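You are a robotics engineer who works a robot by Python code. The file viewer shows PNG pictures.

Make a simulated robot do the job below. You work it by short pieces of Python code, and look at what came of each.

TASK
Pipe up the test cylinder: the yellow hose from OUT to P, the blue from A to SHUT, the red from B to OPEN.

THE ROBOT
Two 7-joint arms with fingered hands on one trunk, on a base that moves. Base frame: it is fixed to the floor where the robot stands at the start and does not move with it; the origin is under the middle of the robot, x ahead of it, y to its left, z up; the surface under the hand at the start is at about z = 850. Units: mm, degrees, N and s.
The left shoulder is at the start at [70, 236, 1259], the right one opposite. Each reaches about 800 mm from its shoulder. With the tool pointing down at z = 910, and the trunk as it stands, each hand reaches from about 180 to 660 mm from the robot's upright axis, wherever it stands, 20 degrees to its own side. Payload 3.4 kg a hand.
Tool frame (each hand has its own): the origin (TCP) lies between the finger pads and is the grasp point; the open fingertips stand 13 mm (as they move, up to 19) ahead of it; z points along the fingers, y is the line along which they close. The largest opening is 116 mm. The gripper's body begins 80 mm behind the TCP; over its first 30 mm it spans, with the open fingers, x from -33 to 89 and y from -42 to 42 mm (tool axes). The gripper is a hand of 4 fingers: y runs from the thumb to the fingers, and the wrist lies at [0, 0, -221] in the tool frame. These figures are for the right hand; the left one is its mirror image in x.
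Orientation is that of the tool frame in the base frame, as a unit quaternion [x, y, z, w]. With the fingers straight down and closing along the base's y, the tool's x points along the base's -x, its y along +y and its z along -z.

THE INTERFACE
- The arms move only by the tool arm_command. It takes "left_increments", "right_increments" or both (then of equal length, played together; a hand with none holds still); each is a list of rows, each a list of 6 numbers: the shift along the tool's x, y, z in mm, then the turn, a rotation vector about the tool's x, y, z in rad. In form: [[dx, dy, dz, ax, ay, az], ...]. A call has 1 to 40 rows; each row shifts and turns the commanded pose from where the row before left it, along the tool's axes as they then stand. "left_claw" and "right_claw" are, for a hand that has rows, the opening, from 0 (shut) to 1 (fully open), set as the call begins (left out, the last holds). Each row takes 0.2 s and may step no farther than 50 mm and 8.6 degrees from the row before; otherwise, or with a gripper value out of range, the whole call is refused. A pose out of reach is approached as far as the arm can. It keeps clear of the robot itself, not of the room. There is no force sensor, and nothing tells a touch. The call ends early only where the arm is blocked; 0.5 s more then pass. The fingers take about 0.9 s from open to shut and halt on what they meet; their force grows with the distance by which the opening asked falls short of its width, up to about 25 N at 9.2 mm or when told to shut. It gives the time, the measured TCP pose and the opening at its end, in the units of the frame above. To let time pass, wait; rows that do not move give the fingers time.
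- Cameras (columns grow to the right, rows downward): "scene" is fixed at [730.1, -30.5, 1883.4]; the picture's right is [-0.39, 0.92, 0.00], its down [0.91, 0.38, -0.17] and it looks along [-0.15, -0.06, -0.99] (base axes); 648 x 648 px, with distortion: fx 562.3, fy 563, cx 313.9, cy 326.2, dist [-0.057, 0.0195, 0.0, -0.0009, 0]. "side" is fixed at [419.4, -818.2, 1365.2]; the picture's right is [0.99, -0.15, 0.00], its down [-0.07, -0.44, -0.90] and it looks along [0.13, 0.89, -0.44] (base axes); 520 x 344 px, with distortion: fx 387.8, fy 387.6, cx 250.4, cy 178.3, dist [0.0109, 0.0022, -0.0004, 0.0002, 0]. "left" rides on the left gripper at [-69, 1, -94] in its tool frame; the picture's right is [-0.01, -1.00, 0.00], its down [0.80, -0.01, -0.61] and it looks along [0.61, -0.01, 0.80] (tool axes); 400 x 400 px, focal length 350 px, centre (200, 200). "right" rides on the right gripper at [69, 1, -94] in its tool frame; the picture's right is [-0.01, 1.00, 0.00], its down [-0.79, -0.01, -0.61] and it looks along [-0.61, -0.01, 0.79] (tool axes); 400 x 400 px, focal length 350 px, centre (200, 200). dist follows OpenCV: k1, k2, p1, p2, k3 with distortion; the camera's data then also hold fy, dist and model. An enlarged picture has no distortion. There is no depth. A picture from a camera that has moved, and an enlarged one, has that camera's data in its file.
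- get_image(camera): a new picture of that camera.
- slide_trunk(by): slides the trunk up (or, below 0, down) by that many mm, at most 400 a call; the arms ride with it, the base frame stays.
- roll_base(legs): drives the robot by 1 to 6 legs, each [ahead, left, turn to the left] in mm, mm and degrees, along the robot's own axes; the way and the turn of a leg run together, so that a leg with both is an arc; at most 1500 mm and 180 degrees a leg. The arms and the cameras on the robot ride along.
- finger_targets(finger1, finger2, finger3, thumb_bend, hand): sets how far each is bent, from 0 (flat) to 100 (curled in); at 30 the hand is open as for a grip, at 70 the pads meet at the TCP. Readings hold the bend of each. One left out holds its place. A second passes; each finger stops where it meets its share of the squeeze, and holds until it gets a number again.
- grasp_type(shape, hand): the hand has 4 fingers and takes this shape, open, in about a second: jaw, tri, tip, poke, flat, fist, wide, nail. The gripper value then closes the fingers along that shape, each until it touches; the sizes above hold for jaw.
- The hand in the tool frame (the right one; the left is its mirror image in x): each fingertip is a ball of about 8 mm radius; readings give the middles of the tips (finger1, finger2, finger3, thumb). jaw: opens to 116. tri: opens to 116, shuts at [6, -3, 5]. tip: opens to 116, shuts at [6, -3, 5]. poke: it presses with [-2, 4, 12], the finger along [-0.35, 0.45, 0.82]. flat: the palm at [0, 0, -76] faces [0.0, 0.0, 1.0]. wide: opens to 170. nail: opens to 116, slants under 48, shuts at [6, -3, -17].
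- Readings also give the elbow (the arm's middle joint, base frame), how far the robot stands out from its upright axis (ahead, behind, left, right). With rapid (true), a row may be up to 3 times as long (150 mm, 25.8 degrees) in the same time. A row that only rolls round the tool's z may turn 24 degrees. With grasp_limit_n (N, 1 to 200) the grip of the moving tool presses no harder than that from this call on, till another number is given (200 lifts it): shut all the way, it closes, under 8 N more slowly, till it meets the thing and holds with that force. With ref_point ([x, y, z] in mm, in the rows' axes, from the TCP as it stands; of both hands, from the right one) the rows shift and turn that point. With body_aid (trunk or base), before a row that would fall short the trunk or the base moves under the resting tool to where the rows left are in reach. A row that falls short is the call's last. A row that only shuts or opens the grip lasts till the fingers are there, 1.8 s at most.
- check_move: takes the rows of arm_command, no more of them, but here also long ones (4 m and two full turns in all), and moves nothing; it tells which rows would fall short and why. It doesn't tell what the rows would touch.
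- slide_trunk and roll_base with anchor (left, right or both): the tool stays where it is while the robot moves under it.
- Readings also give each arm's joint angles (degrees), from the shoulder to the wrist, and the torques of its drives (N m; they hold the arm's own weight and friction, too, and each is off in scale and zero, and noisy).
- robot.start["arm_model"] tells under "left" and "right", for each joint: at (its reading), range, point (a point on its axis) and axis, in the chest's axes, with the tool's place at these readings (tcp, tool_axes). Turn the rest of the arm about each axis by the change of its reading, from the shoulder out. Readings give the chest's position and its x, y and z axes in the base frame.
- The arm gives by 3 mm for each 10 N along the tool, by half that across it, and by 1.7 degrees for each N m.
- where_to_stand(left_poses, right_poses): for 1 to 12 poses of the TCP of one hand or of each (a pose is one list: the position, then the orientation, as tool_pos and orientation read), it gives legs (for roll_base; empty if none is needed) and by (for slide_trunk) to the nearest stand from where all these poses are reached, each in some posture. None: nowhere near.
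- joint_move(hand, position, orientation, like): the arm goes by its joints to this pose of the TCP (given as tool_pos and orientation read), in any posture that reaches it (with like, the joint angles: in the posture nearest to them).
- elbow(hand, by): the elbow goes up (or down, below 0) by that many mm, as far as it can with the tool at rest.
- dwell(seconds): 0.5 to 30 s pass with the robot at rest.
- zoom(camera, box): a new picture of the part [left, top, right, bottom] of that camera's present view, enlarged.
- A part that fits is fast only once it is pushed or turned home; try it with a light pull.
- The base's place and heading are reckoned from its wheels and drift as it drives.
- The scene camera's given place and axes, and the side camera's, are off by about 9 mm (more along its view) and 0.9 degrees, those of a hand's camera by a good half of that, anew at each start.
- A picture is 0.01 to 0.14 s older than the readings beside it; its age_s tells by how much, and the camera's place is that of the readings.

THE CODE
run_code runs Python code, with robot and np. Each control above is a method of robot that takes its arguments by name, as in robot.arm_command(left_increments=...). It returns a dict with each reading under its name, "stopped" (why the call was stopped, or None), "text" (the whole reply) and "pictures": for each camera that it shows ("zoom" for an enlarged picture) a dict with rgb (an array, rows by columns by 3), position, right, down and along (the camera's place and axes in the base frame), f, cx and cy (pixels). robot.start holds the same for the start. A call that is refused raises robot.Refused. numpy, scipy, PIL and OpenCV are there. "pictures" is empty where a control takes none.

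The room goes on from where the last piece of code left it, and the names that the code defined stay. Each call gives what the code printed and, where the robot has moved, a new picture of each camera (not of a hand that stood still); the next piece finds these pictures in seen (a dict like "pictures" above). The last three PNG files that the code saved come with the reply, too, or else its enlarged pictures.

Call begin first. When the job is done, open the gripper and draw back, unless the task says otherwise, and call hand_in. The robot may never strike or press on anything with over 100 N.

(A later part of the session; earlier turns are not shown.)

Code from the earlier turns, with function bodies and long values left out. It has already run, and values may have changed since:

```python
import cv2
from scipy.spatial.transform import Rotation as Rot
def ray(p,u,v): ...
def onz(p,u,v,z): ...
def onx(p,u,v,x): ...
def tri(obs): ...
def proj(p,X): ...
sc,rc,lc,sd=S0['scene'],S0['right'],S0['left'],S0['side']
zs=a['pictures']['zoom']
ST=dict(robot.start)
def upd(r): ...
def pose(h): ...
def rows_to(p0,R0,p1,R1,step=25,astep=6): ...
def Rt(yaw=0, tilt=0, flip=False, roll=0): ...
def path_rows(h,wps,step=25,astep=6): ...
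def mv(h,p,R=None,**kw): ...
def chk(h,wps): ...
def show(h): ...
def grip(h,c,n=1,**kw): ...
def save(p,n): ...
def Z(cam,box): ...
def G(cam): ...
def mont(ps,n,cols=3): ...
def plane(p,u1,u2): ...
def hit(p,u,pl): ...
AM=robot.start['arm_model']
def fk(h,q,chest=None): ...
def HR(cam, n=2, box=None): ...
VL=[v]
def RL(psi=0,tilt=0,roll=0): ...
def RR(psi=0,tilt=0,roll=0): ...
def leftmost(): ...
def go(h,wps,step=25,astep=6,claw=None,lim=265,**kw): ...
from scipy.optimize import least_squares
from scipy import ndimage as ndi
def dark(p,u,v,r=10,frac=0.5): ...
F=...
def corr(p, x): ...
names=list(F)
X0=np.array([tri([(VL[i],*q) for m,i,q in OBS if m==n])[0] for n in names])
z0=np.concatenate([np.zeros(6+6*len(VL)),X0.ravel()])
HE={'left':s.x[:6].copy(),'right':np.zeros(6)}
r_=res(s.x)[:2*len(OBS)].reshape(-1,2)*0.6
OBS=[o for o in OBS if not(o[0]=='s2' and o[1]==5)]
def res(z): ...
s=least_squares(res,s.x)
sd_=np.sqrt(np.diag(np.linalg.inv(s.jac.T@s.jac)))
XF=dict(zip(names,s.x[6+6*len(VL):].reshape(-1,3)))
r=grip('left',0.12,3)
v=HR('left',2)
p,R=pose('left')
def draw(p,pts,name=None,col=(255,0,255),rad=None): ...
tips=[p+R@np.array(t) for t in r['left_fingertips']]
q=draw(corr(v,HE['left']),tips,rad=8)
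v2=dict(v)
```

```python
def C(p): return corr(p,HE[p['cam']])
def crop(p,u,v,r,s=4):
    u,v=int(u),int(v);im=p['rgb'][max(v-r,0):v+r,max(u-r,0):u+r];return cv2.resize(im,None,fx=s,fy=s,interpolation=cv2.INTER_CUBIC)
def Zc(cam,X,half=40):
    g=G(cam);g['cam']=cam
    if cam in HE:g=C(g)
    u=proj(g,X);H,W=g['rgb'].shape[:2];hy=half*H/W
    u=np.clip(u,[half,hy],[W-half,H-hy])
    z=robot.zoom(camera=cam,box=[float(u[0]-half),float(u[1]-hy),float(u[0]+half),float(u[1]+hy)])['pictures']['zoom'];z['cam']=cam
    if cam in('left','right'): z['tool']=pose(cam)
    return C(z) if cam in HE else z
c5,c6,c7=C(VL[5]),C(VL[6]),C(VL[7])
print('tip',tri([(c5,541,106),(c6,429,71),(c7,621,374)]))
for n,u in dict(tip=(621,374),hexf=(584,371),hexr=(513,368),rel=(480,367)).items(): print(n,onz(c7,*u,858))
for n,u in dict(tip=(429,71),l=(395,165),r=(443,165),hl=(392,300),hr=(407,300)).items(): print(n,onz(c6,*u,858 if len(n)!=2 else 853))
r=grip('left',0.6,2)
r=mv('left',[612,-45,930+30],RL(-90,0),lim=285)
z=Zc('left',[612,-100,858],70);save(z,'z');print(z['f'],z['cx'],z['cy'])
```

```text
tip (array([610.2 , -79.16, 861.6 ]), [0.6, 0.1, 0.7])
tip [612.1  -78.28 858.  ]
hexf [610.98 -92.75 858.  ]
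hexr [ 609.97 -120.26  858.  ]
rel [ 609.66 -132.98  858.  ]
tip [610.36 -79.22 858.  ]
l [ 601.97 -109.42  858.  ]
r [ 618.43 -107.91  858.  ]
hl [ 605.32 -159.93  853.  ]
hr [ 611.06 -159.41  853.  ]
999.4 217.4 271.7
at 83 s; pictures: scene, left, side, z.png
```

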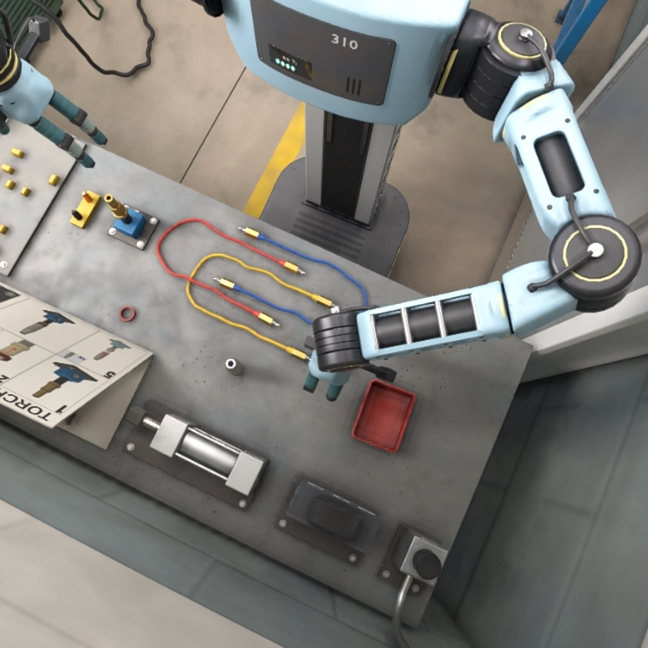

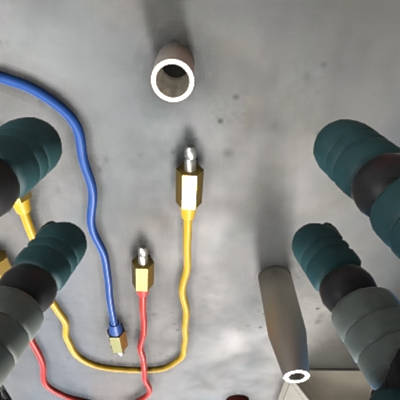

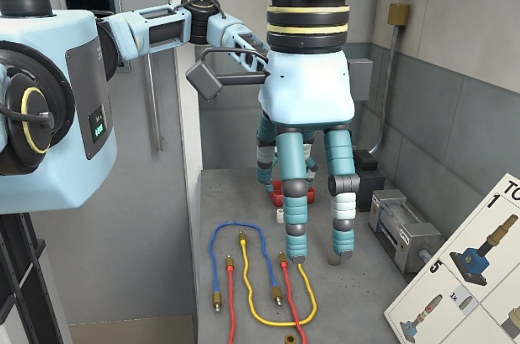

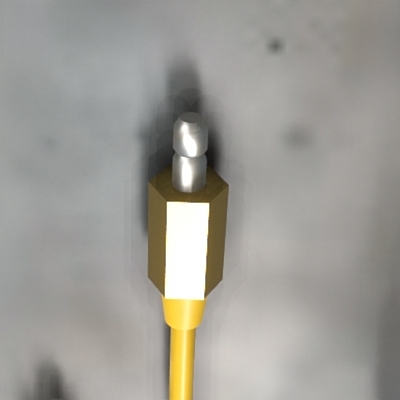

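```python
for n,u,zz in [('tf',[(167,202),(210,203),(204,299),(165,298)],864.2),('side',[(148,181),(228,183),(148,281),(222,282)],857),('tip',[(189,117)],857),('nip',[(173,135),(207,135)],857)]:
    print(n,[onz(z,*x,zz) for x in u])
go('left',[([612,-45,1050],None),([690,10,1150],RL(-20,0))],lim=285);show('left');print(ST['left_elbow'])
VR=[]
for p,R in [([560,-300,1100],RR(0,0)),([640,-230,1030],RR(0,0)),([640,-230,1030],RR(45,0)),([600,-220,1020],RR(95,-5)),([570,-220,1020],RR(10,-15))]:
    mv('right',p,R);show('right');VR.append(HR('right',2))
mont(VR[:4],'v1',2);mont(VR[4:],'v2',2)
```

```text
tf [array([605.17, -96.37, 864.2 ]), array([614.18, -96.6 , 864.2 ]), array([ 612.84, -122.66,  864.2 ]), array([ 604.05, -122.38,  864.2 ])]
side [array([600.85, -95.79, 857.  ]), array([618.04, -96.26, 857.  ]), array([ 599.82, -123.2 ,  857.  ]), array([ 616.96, -123.47,  857.  ])]
tip [array([609.85, -80.22, 857.  ])]
nip [array([606.47, -84.46, 857.  ]), array([613.54, -84.44, 857.  ])]
left [ 692.2   10.7 1149. ] z [-0.01  0.   -1.  ] x [ 0.94 -0.34 -0.01] open 69.1 J [119.9, 38.0, -114.7, 79.0, -66.3, 89.8, 105.9] t 94.1
[429.5, 170.2, 1366.1]
right [ 558.9 -300.8 1097.9] z [ 0. -0. -1.] x [-1.  0. -0.] open 116.0 J [-62.6, 146.5, 72.4, 111.8, -69.7, 80.4, 163.2] t 97.3
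1: joint 1, 2 at its end (1 is at the shoulder); short by 16.0 mm and 0.0 degrees)
right joints allow a turn about the tool's z of: [10.0, -330.0]
trunk travel left (down, up): [-766.0, 174.0]
robot x, y, heading: [153.3, -214.9, 0.1]
stands out: [591.0, 263.0, 460.0, 428.0]
chest position: [155.1, -215.3, 1258.6]
chest axes: [[1.0, -0.0009, -0.0032], [0.0009, 1.0, -0.0004], [0.0032, 0.0004, 1.0]]
Traceback (most recent call last):
  File "code20", line 7, in <module>
    mv('right',p,R);show('right');VR.append(HR('right',2))
    ~~^^^^^^^^^^^^^
  File "code4", line 39, in mv
    def mv(h,p,R=None,**kw): return go(h,[(p,R)],**kw)
                                    ~~^^^^^^^^^^^^^^^^
  File "code14", line 17, in go
    if 'short' in r['text']: print(r['text'][-400:]);raise RuntimeError('short')
                                                     ^^^^^^^^^^^^^^^^^^^^^^^^^^^
RuntimeError: short
at 98 s; pictures: scene, right, left, side, 159_zoom.png, 160_zoom.png, 161_zoom.png
```

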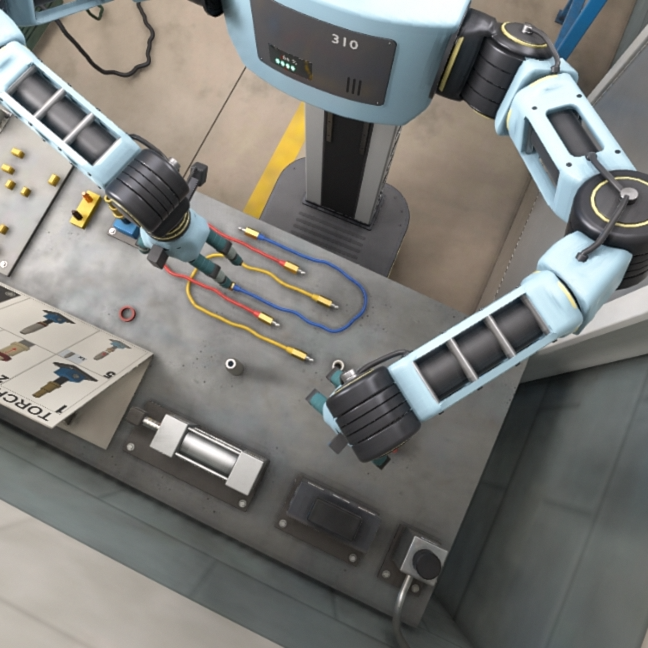

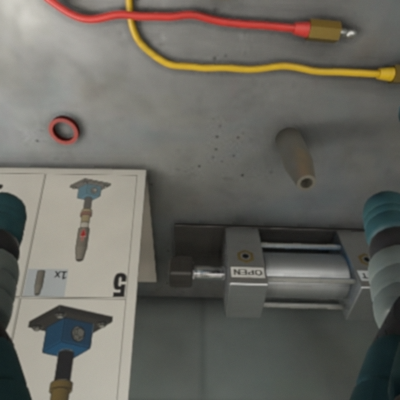

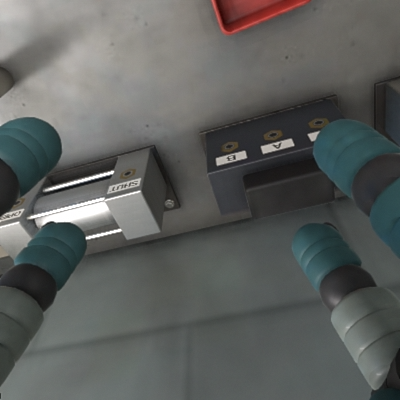

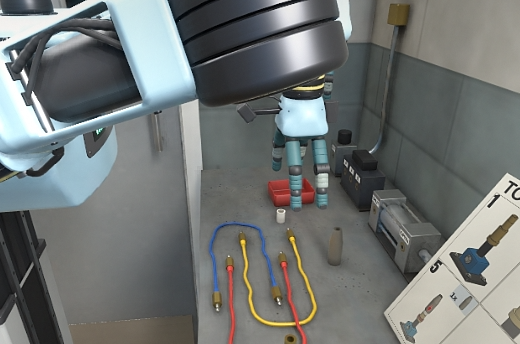

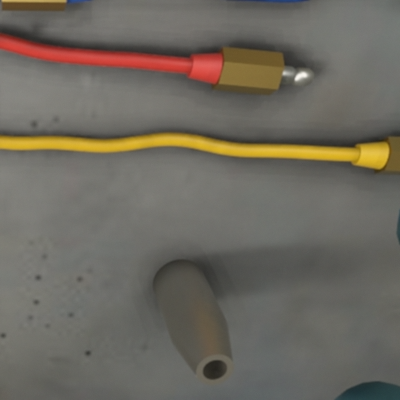

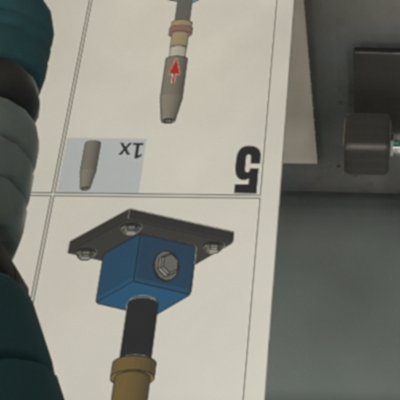

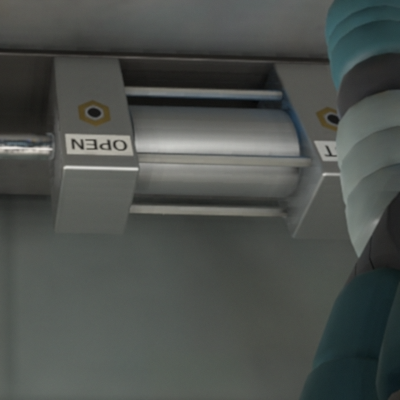

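```python
def ik(h,p,R,q0,w=0.02):
    rg=np.array(AM[h]['range'])
    def f(q):
        P,Rq,_=fk(h,q);return np.concatenate([P-p,Rot.from_matrix(R.T@Rq).as_rotvec()*200,w*(q-q0)])
    s=least_squares(f,np.clip(q0,rg[:,0]+1,rg[:,1]-1),bounds=(rg[:,0],rg[:,1]));return s.x,np.linalg.norm(s.fun[:6])
def jpath(h,q1,q0=None):
    q0=np.array(ST[h+'_joint angles']) if q0 is None else q0
    for t in np.linspace(0,1,9):
        P,R,pts=fk(h,q0+(q1-q0)*t);print(round(t,2),'tcp',P.round(),'wrist',pts[5].round(),'elbow',pts[3].round())
show('right');print(ST['right_elbow'])
q1,e=ik('right',np.array([480,-450,1180.]),RR(0,0),np.array([115,55,-115,110,-70,80,130.]));print(q1,e)
jpath('right',q1)
```

```text
right [ 563.8 -297.6 1095.8] z [ 0. -0. -1.] x [-1.  0. -0.] open 116.0 J [-65.8, 146.8, 74.7, 110.7, -71.9, 81.9, 163.6] t 98.1
[445.2, -577.1, 1353.2]
[ 133.85   69.75 -105.94  130.44  -62.19   99.68  150.92] 0.005962119926017349
0.0 tcp [ 560. -297. 1096.] wrist [ 559. -296. 1317.] elbow [ 447. -577. 1352.]
0.12 tcp [ 593. -435. 1145.] wrist [ 568. -388. 1360.] elbow [ 376. -619. 1411.]
0.25 tcp [ 573. -545. 1188.] wrist [ 546. -489. 1401.] elbow [ 294. -658. 1423.]
0.38 tcp [ 534. -602. 1195.] wrist [ 508. -570. 1412.] elbow [ 229. -690. 1393.]
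0.5 tcp [ 510. -601. 1177.] wrist [ 483. -612. 1396.] elbow [ 200. -712. 1340.]
0.62 tcp [ 506. -559. 1162.] wrist [ 482. -609. 1376.] elbow [ 213. -723. 1291.]
0.75 tcp [ 504. -501. 1163.] wrist [ 492. -566. 1374.] elbow [ 252. -723. 1270.]
0.88 tcp [ 494. -458. 1171.] wrist [ 494. -505. 1387.] elbow [ 294. -714. 1288.]
1.0 tcp [ 480. -450. 1180.] wrist [ 480. -450. 1401.] elbow [ 314. -697. 1337.]
at 98 s; pictures: none, as the robot has not moved
```

```python
def jm(h,p,R,like):
    r=upd(robot.joint_move(hand=h,position=[float(x) for x in p],orientation=[float(x) for x in Rot.from_matrix(R).as_quat()],like=[float(x) for x in like]));show(h);print(ST[h+'_elbow']);return r
mv('right',[510,-450,1170],RR(0,0));show('right')
q1,e=ik('right',np.array([500,-500,1180.]),RR(0,0),np.array([115,55,-115,110,-70,80,130.]));print(q1,e)
jpath('right',q1)
r=jm('right',[500,-500,1180],RR(0,0),q1)
```

```text
right [ 508.6 -452.2 1169.2] z [-0.  0. -1.] x [-1.  0.  0.] open 116.0 J [-35.8, 115.5, 58.3, 126.0, -62.0, 92.8, 146.0] t 100.7
[ 132.05   75.74 -106.03  125.09  -67.14  104.34  140.76] 0.005259601360215678
0.0 tcp [ 505. -451. 1170.] wrist [ 505. -451. 1391.] elbow [ 314. -687. 1363.]
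0.12 tcp [ 503. -502. 1180.] wrist [ 496. -499. 1401.] elbow [ 271. -701. 1361.]
0.25 tcp [ 495. -534. 1182.] wrist [ 485. -542. 1403.] elbow [ 239. -712. 1342.]
0.38 tcp [ 489. -546. 1176.] wrist [ 477. -572. 1396.] elbow [ 223. -720. 1315.]
0.5 tcp [ 488. -540. 1170.] wrist [ 478. -582. 1387.] elbow [ 226. -724. 1288.]
0.62 tcp [ 492. -523. 1166.] wrist [ 485. -574. 1381.] elbow [ 243. -724. 1271.]
0.75 tcp [ 496. -505. 1166.] wrist [ 494. -552. 1383.] elbow [ 267. -721. 1270.]
0.88 tcp [ 499. -495. 1171.] wrist [ 500. -524. 1391.] elbow [ 287. -716. 1286.]
1.0 tcp [ 500. -500. 1180.] wrist [ 500. -500. 1401.] elbow [ 295. -709. 1315.]
right [ 498.9 -500.6 1180.1] z [ 0.  0. -1.] x [-1.  0.  0.] open 116.0 J [125.6, 76.5, -98.6, 125.9, -67.6, 105.8, 142.1] t 104.9
[298.1, -711.4, 1308.3]
at 105 s; pictures: scene, right, side
```

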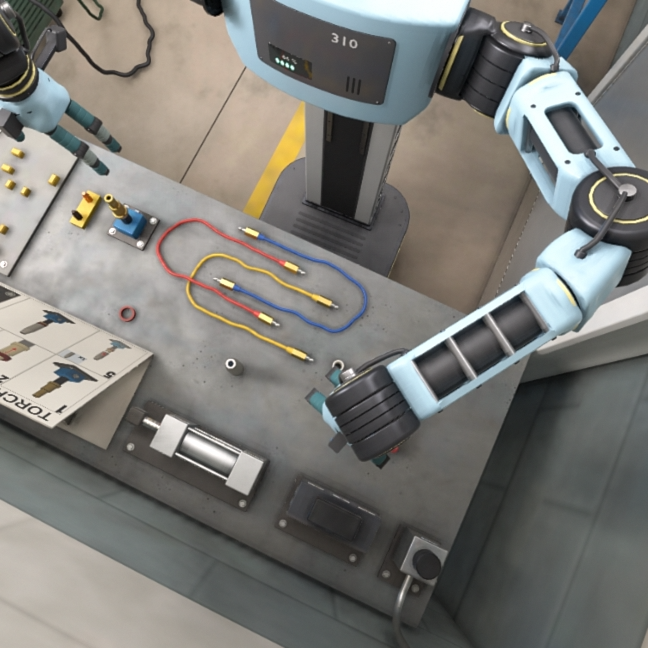

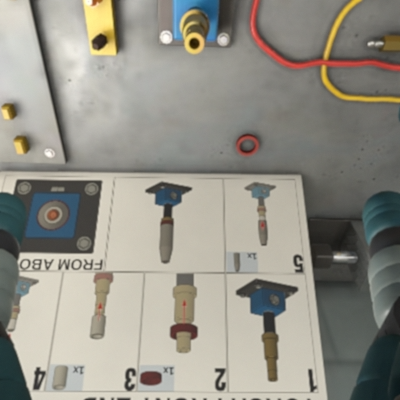

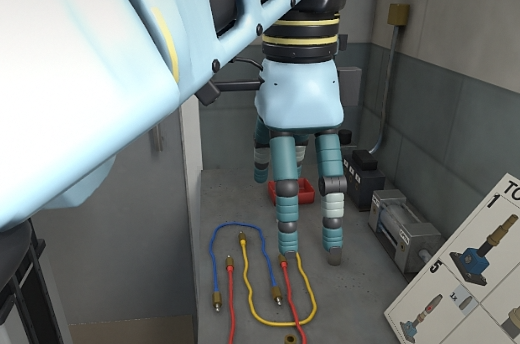

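```python
mv('right',[560,-300,1100],RR(0,0));show('right')
for p,R in [([660,-210,1030],RR(0,0)),([640,-230,1030],RR(45,0)),([600,-220,1020],RR(95,-5)),([570,-200,1020],RR(10,-15))]:
    mv('right',p,R);show('right');VR.append(HR('right',2))
def DF(p):
    q=dict(p);im=p['rgb'].copy()
    for n,X in XF.items():
        u=proj(p,X)
        if 0<u[0]<800 and 0<u[1]<800: cv2.putText(im,n,(int(u[0]),int(u[1])),0,0.5,(255,0,255),1)
    q['rgb']=im;return q
mont([DF(v) for v in VR[1:]],'v1',2)
```

```text
right [ 560.  -298.6 1100. ] z [ 0.   -0.01 -1.  ] x [-1.   -0.01 -0.  ] open 116.0 J [113.4, 33.9, -103.5, 111.2, -72.2, 83.5, 163.7] t 107.2
right [ 660.9 -211.3 1030.5] z [-0.  0. -1.] x [-1.  0.  0.] open 116.0 J [100.3, 8.2, -105.7, 73.1, -75.9, 79.5, 152.3] t 109.9
right [ 638.3 -230.  1028.5] z [ 0.  0. -1.] x [-0.71 -0.71 -0.  ] open 116.0 J [101.0, 14.4, -105.2, 83.4, -78.0, 78.8, 111.3] t 112.0
right [ 601.3 -218.9 1021.5] z [ 0.01 -0.09 -1.  ] x [ 0.09 -0.99  0.09] open 116.0 J [100.2, 11.7, -104.4, 89.0, -81.5, 83.0, 70.2] t 114.3
right [ 571.2 -200.6 1020.2] z [-0.26 -0.04 -0.96] x [-0.95 -0.17  0.26] open 116.0 J [99.0, 7.6, -105.7, 79.5, -65.4, 85.2, 147.3] t 117.7
at 118 s; pictures: scene, right, side, v1.png
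```

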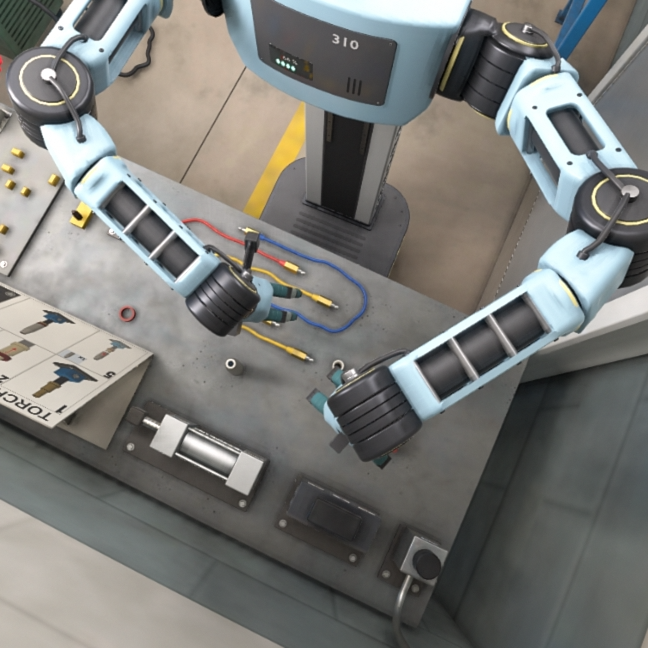

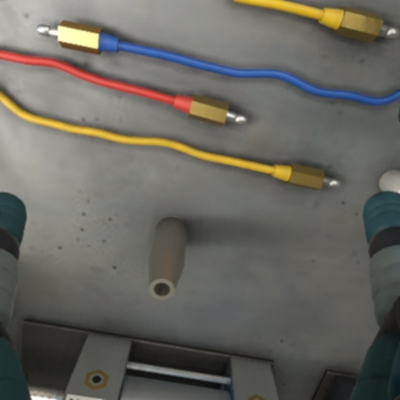

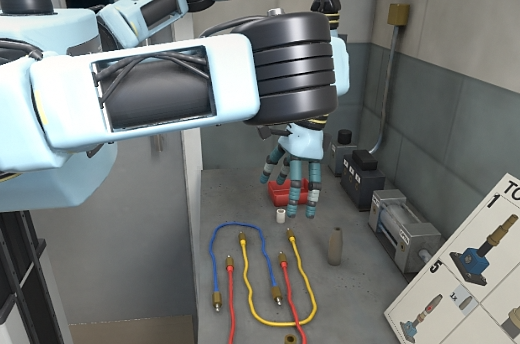

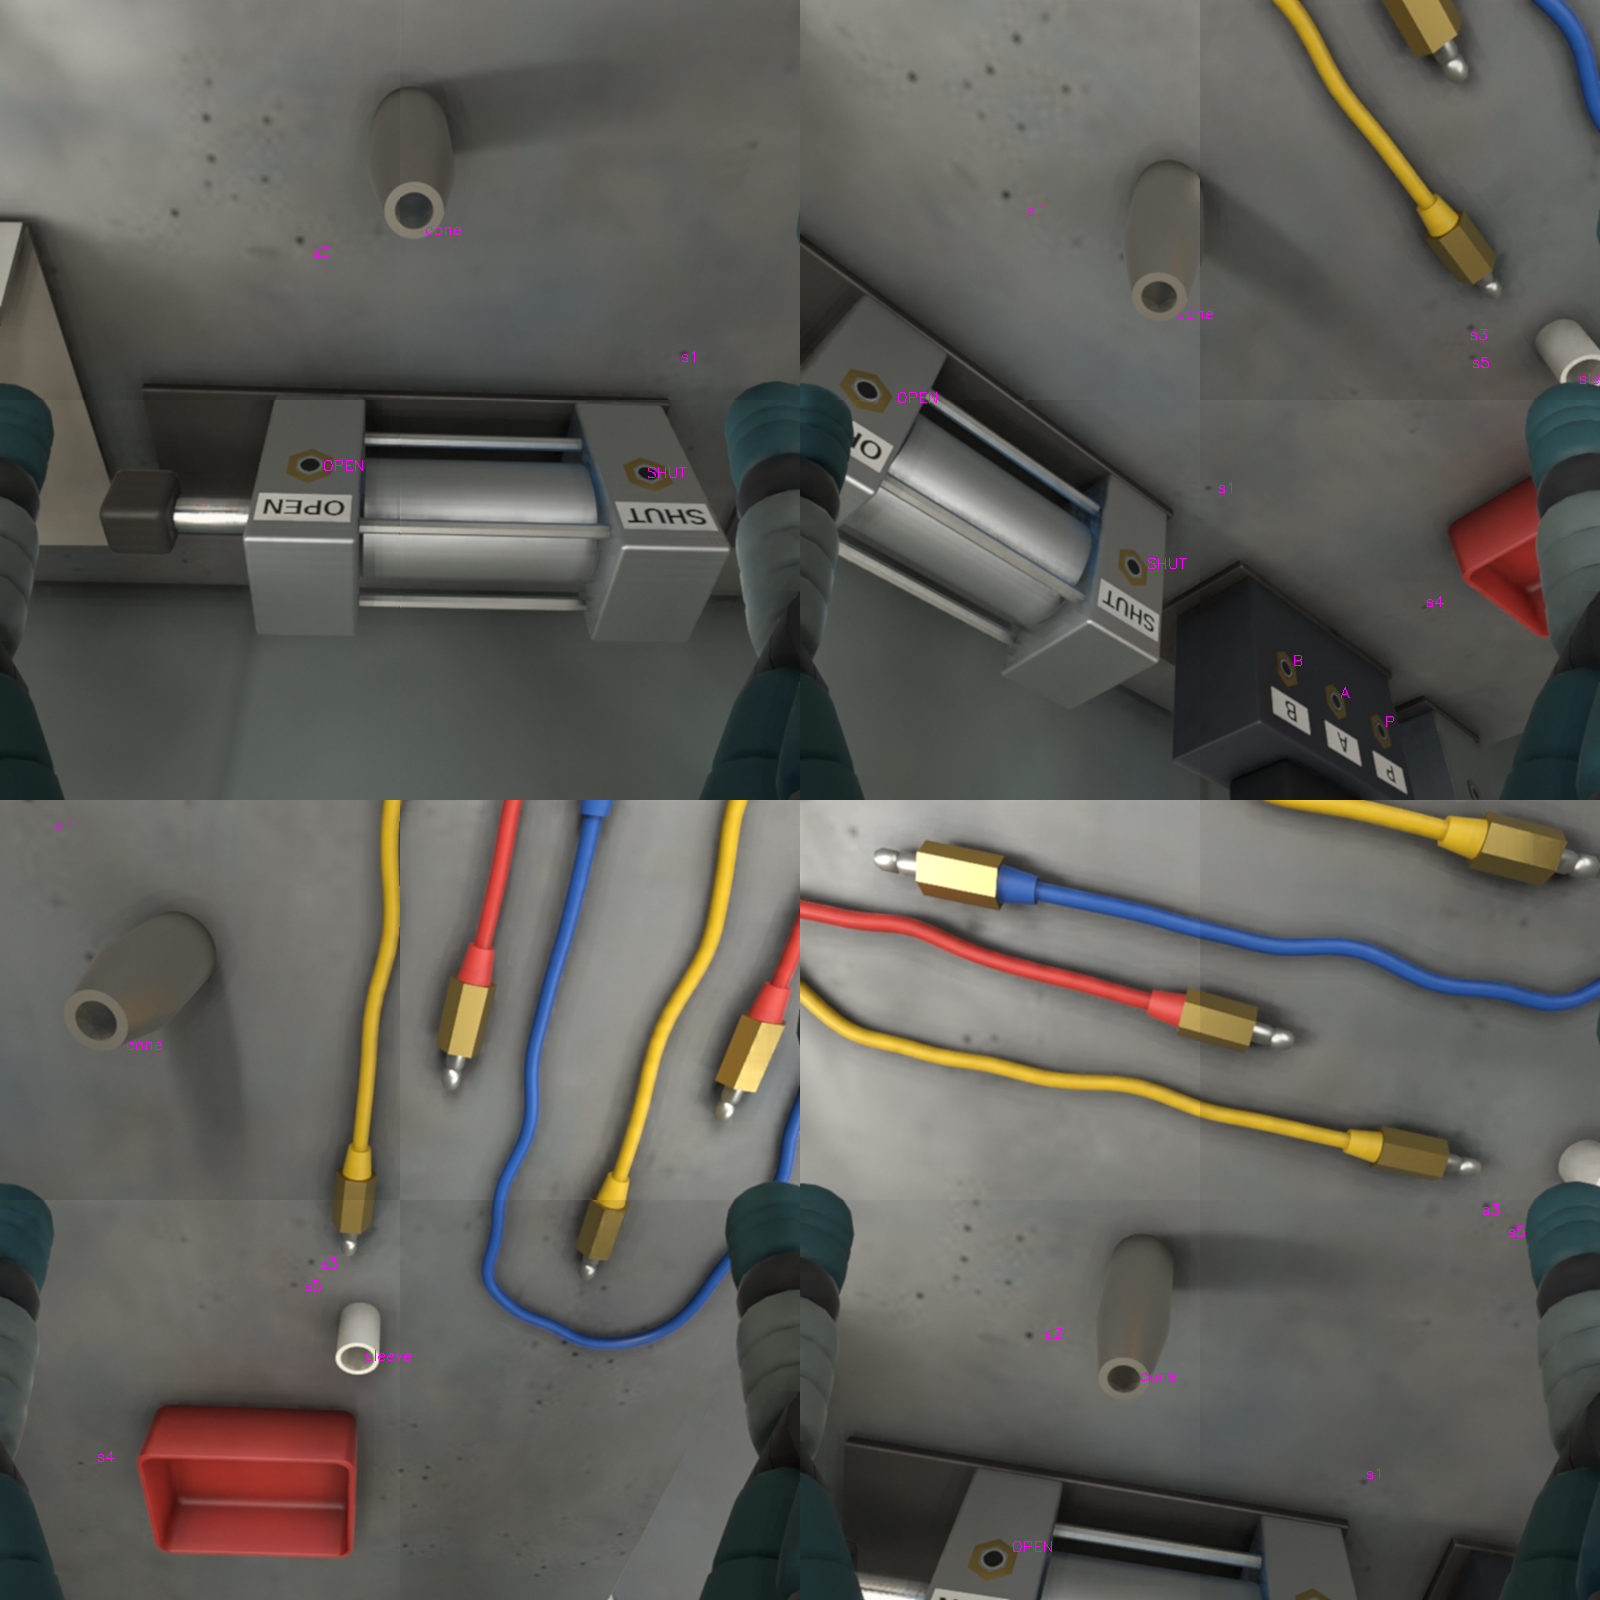

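```python
FR={0:dict(cone=(613,368),s2=(487,352),OPEN=(493,513)),
1:dict(cone=(414,209),s2=(299,240),s1=(684,353),OPEN=(309,464),SHUT=(647,472)),
2:dict(OPEN=(66,390),SHUT=(333,566),B=(486,668),A=(536,700),cone=(359,296),s2=(206,195),s1=(409,488),s3=(672,328)),
3:dict(cone=(96,220),s3=(311,462),s5=(293,484),sleeve=(357,558),s4=(81,662)),
4:dict(cone=(323,578),s2=(229,535),s1=(564,681),OPEN=(193,758),s3=(687,405))}
VA=VL+VR;OB2=list(OBS)
for i,d in FR.items():
    for n,uv in d.items():
        if n in('cone','sleeve'): q=(uv[0]+.5,uv[1]+.5)
        else: q=dark(VR[i],*uv,r=8 if n[0]=='s' else 11,frac=0.4)
        if np.hypot(q[0]-uv[0],q[1]-uv[1])>2.5: print('moved',n,i,uv,q);continue
        OB2.append((n,len(VL)+i,q))
def res2(z):
    he={'left':z[:6],'right':z[6:12]};pv=z[12:12+6*len(VA)].reshape(-1,6);X=z[12+6*len(VA):].reshape(-1,3)
    cs=[corr(v,he[v['cam']]+pv[i]) for i,v in enumerate(VA)]
    r=[(proj(cs[i],X[names.index(n)])-q)/0.35 for n,i,q in OB2]
    zs_=[X[names.index(n)][2] for n in names if n[0]=='s' and n!='sleeve']
    return np.concatenate(r+[z[:12]/np.array([5,5,12,.5,.5,.5]*2),(pv/np.array([.4,.4,.4,.1,.1,.1])).ravel(),(np.array(zs_)-np.mean(zs_))/0.1])
z0=np.concatenate([HE['left'],np.zeros(6+6*len(VA)),np.array([XF[n] for n in names]).ravel()])
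s=least_squares(res2,z0);s=least_squares(res2,s.x,loss='soft_l1')
sd_=np.sqrt(np.diag(np.linalg.inv(s.jac.T@s.jac)))
print('he',s.x[:12],sd_[:12],'cost',s.cost,len(OB2))
print(s.x[12:12+6*len(VA)].reshape(-1,6))
XF=dict(zip(names,s.x[12+6*len(VA):].reshape(-1,3)));print(XF)
HE['left']=s.x[:6].copy();HE['right']=s.x[6:12].copy()
for h in ['left','right']:
    print(h,np.mean([v['tool'][1].T@(v['position']-v['tool'][0]) for v in VA if v['cam']==h],0),np.std([v['tool'][1].T@(v['position']-v['tool'][0]) for v in VA if v['cam']==h],0))
c7=C(VL[7]);c6=C(VL[6])
sp=[(XF['cone'],zs,(125,621)),(XF['sleeve'],zs,(558,627)),(np.array([609.9,-80.2,857]),zs,(459,610)),(onz(c7,681,56,857),zs,(561,397)),(onz(c6,13,265,857),zs,(425,260)),(onz(c6,225,597,857),zs,(55,279)),(onz(c6,453,768,858),sc,(127,313)),(onz(C(VL[2]),197,416,857),sc,(243,504)),(onz(C(VL[1]),647,546,857),sc,(283,523))]
s=least_squares(lambda x:np.concatenate([(proj(corr(p,x),X)-u)/p['f']*1000 for X,p,u in sp]+[x/np.array([9,9,20,.9,.9,.9])]),np.zeros(6));print(s.x,s.fun)
HE['scene']=s.x.copy()
```

```text
he [ 2.84 -5.94 15.58 -0.3   0.3   0.19  2.82  4.53 13.3   0.18  0.08 -0.1 ] [0.53 0.98 1.29 0.09 0.11 0.11 0.48 0.96 1.32 0.08 0.1  0.12] cost 23.842681760168404 69
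[[ 0.02  0.37 -0.12 -0.15  0.02  0.01]
 [ 0.32 -0.38  0.74  0.19 -0.   -0.04]
 [-0.05 -0.09 -0.18  0.03 -0.04  0.03]
 [-0.02  0.03 -0.16 -0.01 -0.01  0.04]
 [-0.02  0.14 -0.06 -0.08  0.01 -0.09]
 [-0.26  0.25  0.34 -0.08 -0.02 -0.06]
 [ 0.14  0.03 -0.17  0.01  0.04  0.02]
 [-0.08 -0.58  0.05  0.14  0.    0.09]
 [ 0.12  0.01 -0.19  0.04 -0.02  0.03]
 [-0.45  0.05 -0.35  0.04  0.04 -0.14]
 [ 0.55  0.2   0.61  0.    0.1   0.05]
 [-0.18 -0.1  -0.17 -0.03 -0.08 -0.01]
 [ 0.04 -0.13  0.35 -0.05 -0.02  0.01]]
{'OPEN': array([ 797.37, -246.29,  904.22]), 'SHUT': array([ 804.21, -106.45,  904.02]), 'B': array([809.59,   8.51, 903.95]), 'A': array([811.86,  54.58, 903.8 ]), 'P': array([813.91, 100.54, 903.84]), 'cone': array([ 678.57, -204.29,  930.82]), 'sleeve': array([603.6 , -33.36, 876.05]), 's1': array([781.33, -79.11, 848.96]), 's2': array([ 723.81, -249.47,  848.96]), 's3': array([628.5 , -66.76, 848.96]), 's4': array([759.51,  89.96, 848.95]), 's5': array([636.56, -52.4 , 848.95])}
left [-69.95   0.28 -93.94] [0.66 0.58 0.91]
right [ 68.81   0.46 -94.96] [0.34 0.87 0.77]
[-13.5   -3.84   0.82   0.86   0.92   0.1 ] [-0.37  0.34  0.76  0.77 -0.98 -1.49 -0.31  0.15 -0.69 -0.38 -0.88 -2.16  2.69  1.29  0.89 -0.4  -1.24  1.7  -1.5  -0.43  0.04  0.95  1.02  0.11]
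at 118 s; pictures: none, as the robot has not moved
```

```python
ZT=849.0;ZP=ZT+7.5
c3=C(VR[3]);c4=C(VR[4])
print(onz(c3,452,292,ZP),onz(c3,479,148,ZP),onz(c4,494,240,ZP),onz(c4,351,201,ZP),onz(c7,406,279,ZP),onz(c7,256,263,ZP))
def RH(h,psi=0,tilt=0,roll=0): return RL(psi,tilt,roll) if h=='left' else RR(psi,tilt,roll)
def uv(psi): return np.array([np.cos(np.radians(psi)),np.sin(np.radians(psi)),0])
tip=onz(c4,494,240,ZP);rel=onz(c4,351,201,ZP);d=tip-rel;print(np.linalg.norm(d));psi=np.degrees(np.arctan2(d[1],d[0]));print(psi)
PIN=32.5 # tip to pinch point
tcp=tip-uv(psi)*(PIN+19);print(tcp)
grip('right',0.27,2)
go('right',[([tcp[0],tcp[1],1000],RR(psi)),([tcp[0],tcp[1],905],None)]);show('right')
v=HR('right',2);q=draw(C(v),[tip,rel,tip-uv(psi)*PIN],'z')
```

```text
[ 573.19 -160.84  856.5 ] [ 570.32 -215.85  856.5 ] [ 574.05 -161.82  856.5 ] [ 569.17 -215.96  856.5 ] [ 575.96 -162.11  856.5 ] [ 570.57 -216.6   856.5 ]
54.36057686414018
84.84993573715445
[ 569.42 -213.11  856.5 ]
right [ 569.7 -214.3  903.1] z [-0.   -0.01 -1.  ] x [-0.09 -1.    0.01] open 32.8 J [89.8, 12.4, -113.0, 92.9, -91.7, 67.3, 86.5] t 123.5
at 124 s; pictures: scene, right, side, z.png
```

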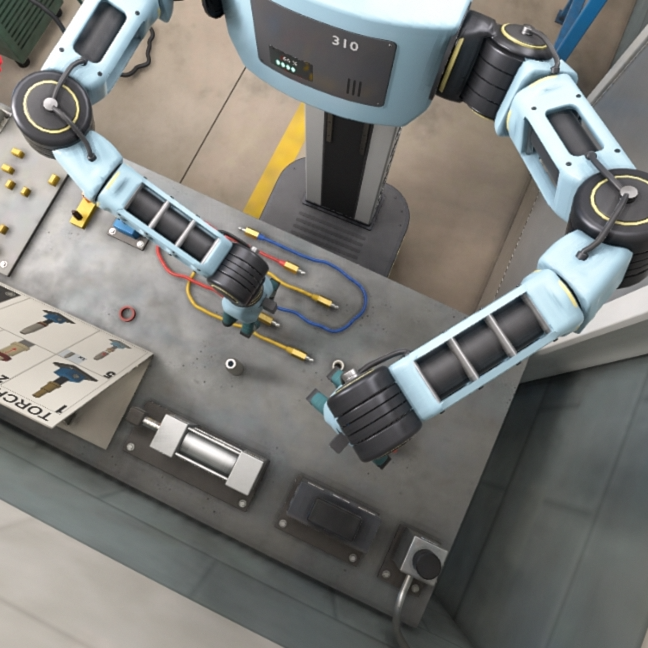

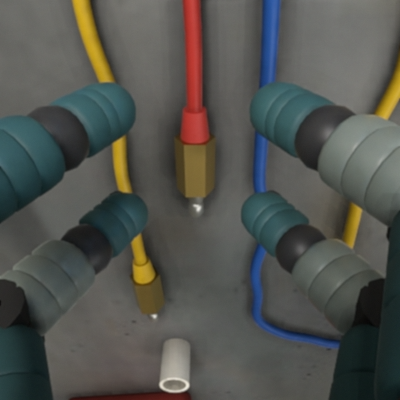

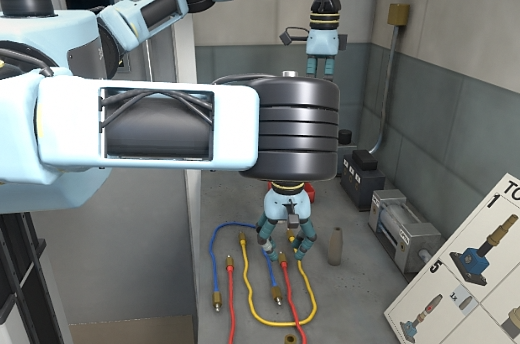

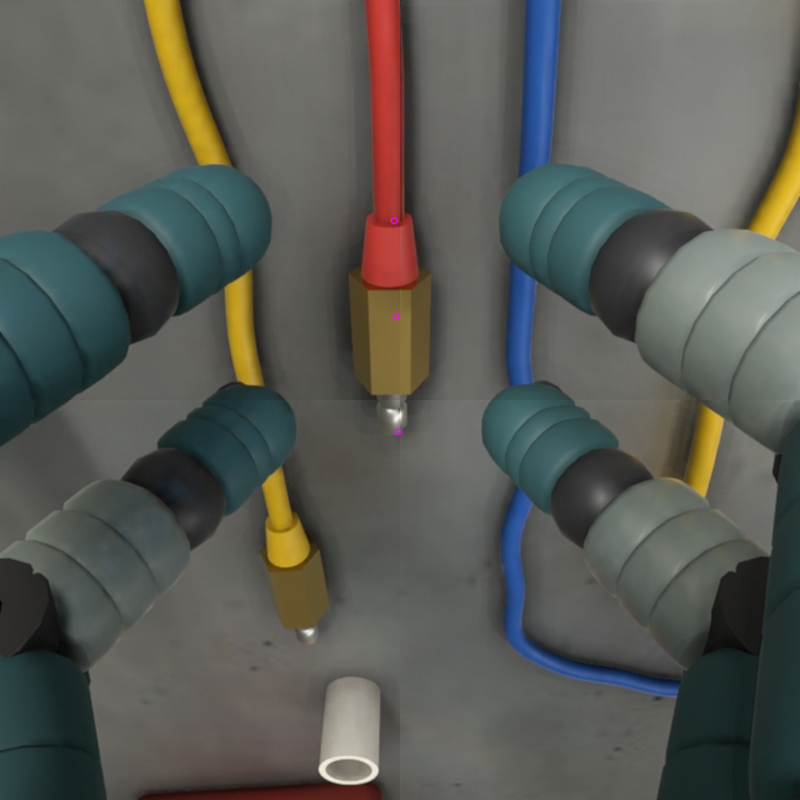

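```python
def rel(h,d,rot=None,step=8,astep=3,ref=None,**kw):
    # shift d in base axes, turn rot (base rotation vector, deg) about ref (base point)
    p,R=pose(h);d=np.array(d,float);Q=Rot.from_rotvec(np.radians(rot if rot is not None else [0,0,0])).as_matrix()
    p1=p+d if ref is None else ref+Q@(p-ref)+d
    return go(h,[(p1,Q@R)],step=step,astep=astep,**kw)
def fing(h,front=None,rear=None,**kw):
    k=dict(kw)
    if front is not None:k.update(finger2=front,finger3=front)
    if rear is not None:k.update(finger1=rear,thumb_bend=rear)
    r=upd(robot.finger_targets(hand=h,**k));print('tips',r[h+'_fingertips'],r[h+'_bend']);return r
grip('right',0.24,1)
p,R=pose('right')
rel('right',[0.8,0.7,863-p[2]]);show('right');print(ST['right_joint torques'])
v0=HR('right',1,(100,60,300,260))
fing('right',front=72)
v1=HR('right',1,(100,60,300,260))
rel('right',[0,0,30]);show('right');print(ST['right_fingertips'])
v2=HR('right',1,(100,60,300,260))
mont([v0,v1,v2],'z')
z=Zc('side',[572,-200,880],45);save(z,'z2')
```

```text
right [ 567.8 -213.4  865.8] z [-0. -0. -1.] x [-0.1 -1.   0. ] open 27.7 J [85.5, 10.2, -115.1, 88.6, -94.3, 64.3, 85.9] t 126.2
[9.72, -0.89, 2.78, -0.42, -0.28, 0.02, -0.01]
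tips [[18.6, 22.5, 4.1], [-19.6, 12.7, 4.5], [-18.8, -12.8, 5.2], [19.4, -21.8, 5.4]] [61.0, 66.0, 66.0, 61.0]
right [ 569.2 -211.7  894. ] z [ 0. -0. -1.] x [-0.1 -1.   0. ] open 29.2 J [88.6, 11.7, -113.3, 92.0, -92.8, 66.7, 86.8] t 128.5
[[18.8, 23.0, 5.0], [-19.3, 7.1, 3.2], [-19.1, -5.5, 3.3], [19.4, -21.8, 5.4]]
at 128 s; pictures: scene, right, side, z.png, z2.png
```

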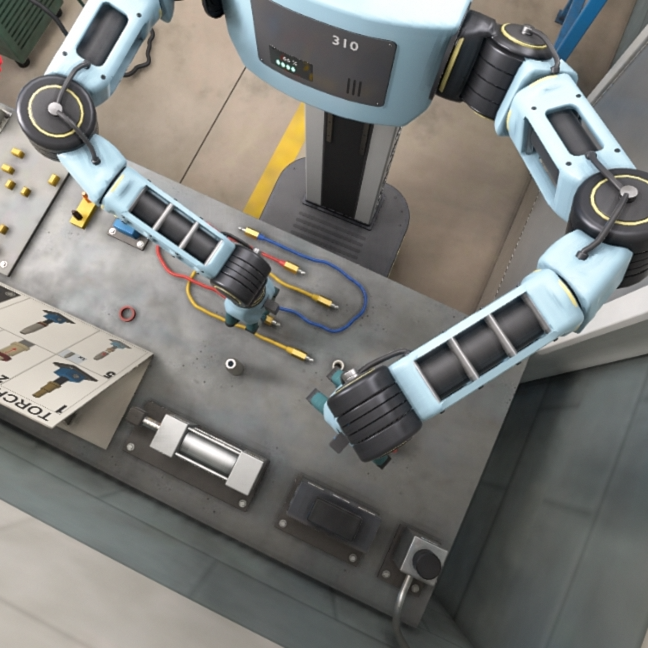

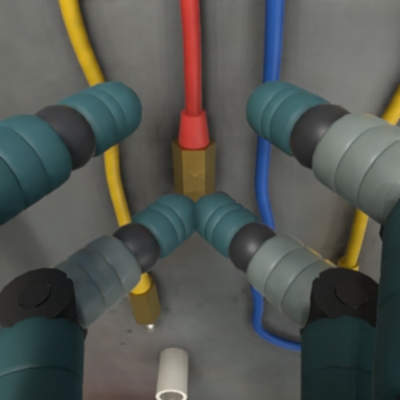

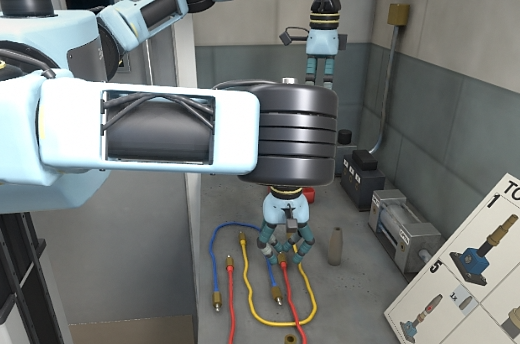

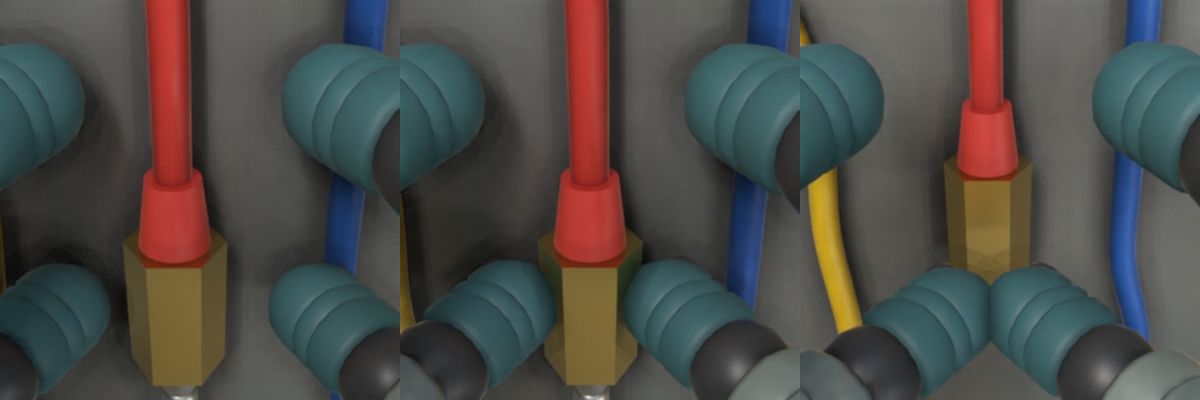

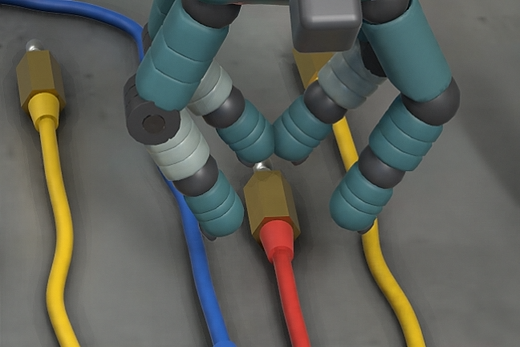

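```python
CMD={};BI={'left':[],'right':[]}
def cmd(h):
    if h not in CMD: CMD[h]=pose(h)
    return CMD[h]
def sync(h=None):
    for k in ([h] if h else ['left','right']): CMD.pop(k,None);BI[k]=[]
def path_rows(h,wps,step=25,astep=6):
    p,R=cmd(h);rows=[]
    for w in wps:
        p1=np.array(w[0],float);R1=R if w[1] is None else w[1]
        rows+=rows_to(p,R,p1,R1,step,astep);p,R=p1,R1
    return rows
def play(h,rows,claw=None,**kw):
    k={h+'_increments':rows}
    if claw is not None:k[h+'_claw']=claw
    p,R=cmd(h)
    r=upd(robot.arm_command(**k,**kw))
    for w in rows:
        p=p+R@np.array(w[:3]);R=R@Rot.from_rotvec(w[3:]).as_matrix()
    CMD[h]=(p,R)
    if r.get('stopped'): sync(h);raise RuntimeError('stopped')
    if 'short by' in r['text']: sync(h);print([l for l in r['text'].split('\n') if 'short' in l]);raise RuntimeError('short')
    return r
def go(h,wps,step=25,astep=6,claw=None,lim=280,**kw):
    rows=path_rows(h,wps,step,astep);r=None
    while rows:
        n=40
        if h=='left' and ST['chest position'][1]>-300:
            n=int(np.clip((lim+20-(ST['left_elbow'][1]+78))/(1.5*max(step,15)),1,40))
        e0=ST['left_elbow'][1]
        r=play(h,rows[:n],claw,**kw);rows=rows[n:]
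        if h=='left' and ST['left_elbow'][1]+78>lim and ST['left_elbow'][1]>e0+2: raise RuntimeError('elbow near the wall %s'%ST['left_elbow'])
    return r
def err(h):
    p,R=pose(h);pc,Rc=cmd(h);return p-pc,np.degrees(Rot.from_matrix(R@Rc.T).as_rotvec())
def rebase(h):
    # take the measured pose as the truth for the commanded one (free air only)
    CMD[h]=pose(h)
def rel(h,d,rot=None,step=8,astep=3,ref=None,**kw):
    p,R=cmd(h);d=np.array(d,float);Q=Rot.from_rotvec(np.radians(rot if rot is not None else [0,0,0])).as_matrix()
    p1=p+d if ref is None else ref+Q@(p-ref)+d
    return go(h,[(p1,Q@R)],step=step,astep=astep,**kw)
def show(h):
    p,R=pose(h);print(h,p,'err',*err(h),'J',ST[h+'_joint angles'],'t',ST['clock'])
sync()
grip('right',0.24,2)
mv('right',[569.8,-212.5,868],RR(85),step=10);show('right')
for i in range(5):
    rel('right',[0,0,-2]);print(cmd('right')[0][2],pose('right')[0],err('right')[0],ST['right_joint torques'],[t[2] for t in ST['right_fingertips']])
    if err('right')[0][2]>2.2: break
v0=HR('right',1,(100,60,300,260));save(v0,'z')
z=Zc('side',[572,-200,860],45);save(z,'z2')
```

```text
right [ 569.7 -213.2  867.3] err [-0.1 -0.7 -0.7] [ 0.15 -0.17  0.38] J [86.1, 10.5, -115.9, 89.2, -94.1, 63.1, 85.2] t 130.4
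865.9999999999999 [ 568.8 -212.9  866.1] [-1.  -0.4  0.1] [10.85, -1.41, 3.61, 0.32, -0.03, 0.25, 0.02] [4.5, 4.6, 5.1, 5.4]
863.9999999999999 [ 570.  -213.7  865.2] [ 0.2 -1.2  1.2] [10.14, -1.09, 2.9, -0.24, -0.14, 0.3, 0.0] [4.1, 5.0, 5.1, 5.4]
861.9999999999999 [ 570.1 -213.6  864.7] [ 0.3 -1.1  2.7] [9.45, -1.28, 2.89, -0.11, -0.19, -0.28, 0.04] [4.1, 3.3, 5.1, 5.4]
at 132 s; pictures: scene, right, side, z.png, z2.png
```

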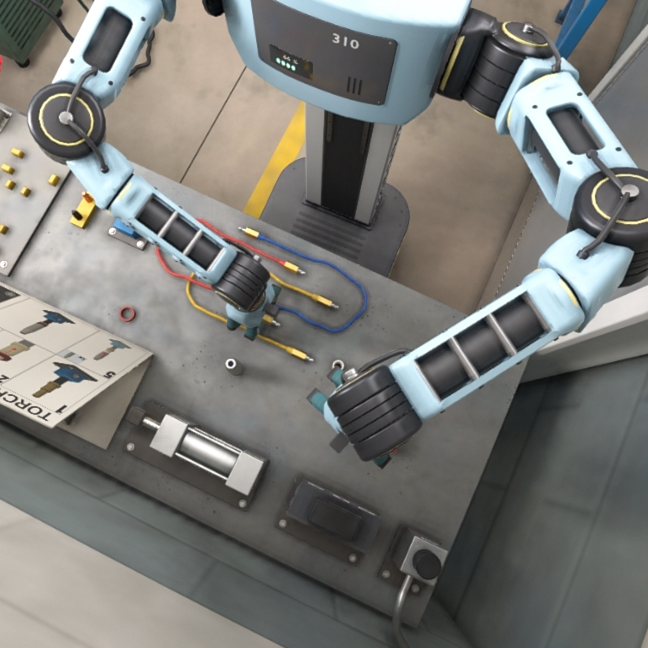

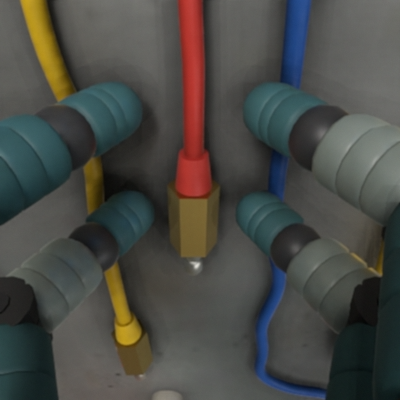

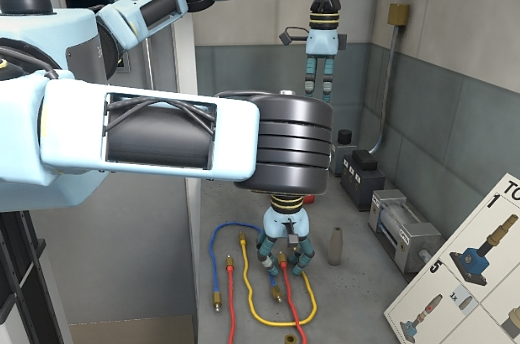

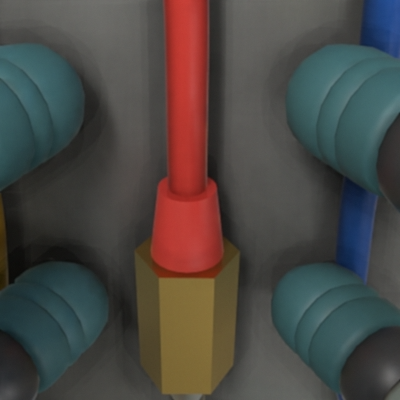

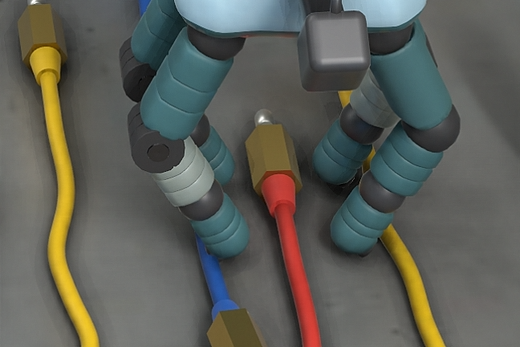

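```python
rel('right',[0,0,6])
grip('right',0.14,2);grip('right',0.175,2);print(ST['right_fingertips'])
for i in range(6):
    rel('right',[0,0,-2]);print(cmd('right')[0][2],pose('right')[0],err('right')[0],ST['right_joint torques'],[t[2] for t in ST['right_fingertips']])
    if err('right')[0][2]>2.0: break
v0=HR('right',1,(100,60,300,260));save(v0,'z')
z=Zc('side',[572,-200,860],45);save(z,'z2')
```

```text
[[19.3, 18.3, 5.3], [-18.5, 17.9, 3.9], [-18.6, -17.5, 5.3], [19.8, -18.5, 5.3]]
865.9999999999999 [ 569.3 -212.1  866.5] [-0.5  0.4  0.5] [11.92, -1.28, 4.11, -0.13, -0.13, 0.09, 0.06] [5.3, 3.9, 5.3, 5.3]
863.9999999999999 [ 569.6 -212.2  863.7] [-0.2  0.3 -0.3] [11.35, -0.9, 3.53, -0.05, -0.14, 0.13, 0.08] [5.3, 3.9, 5.3, 5.3]
861.9999999999999 [ 569.7 -212.1  863.6] [-0.1  0.4  1.6] [9.61, -1.45, 3.1, 0.06, -0.08, -0.27, 0.02] [3.5, 3.9, 5.3, 5.3]
859.9999999999999 [ 569.7 -212.1  863.4] [-0.1  0.4  3.4] [7.86, -1.58, 2.19, -0.07, -0.05, -0.57, 0.01] [3.5, 3.9, 4.4, 3.4]
at 137 s; pictures: scene, right, side, z.png, z2.png
```

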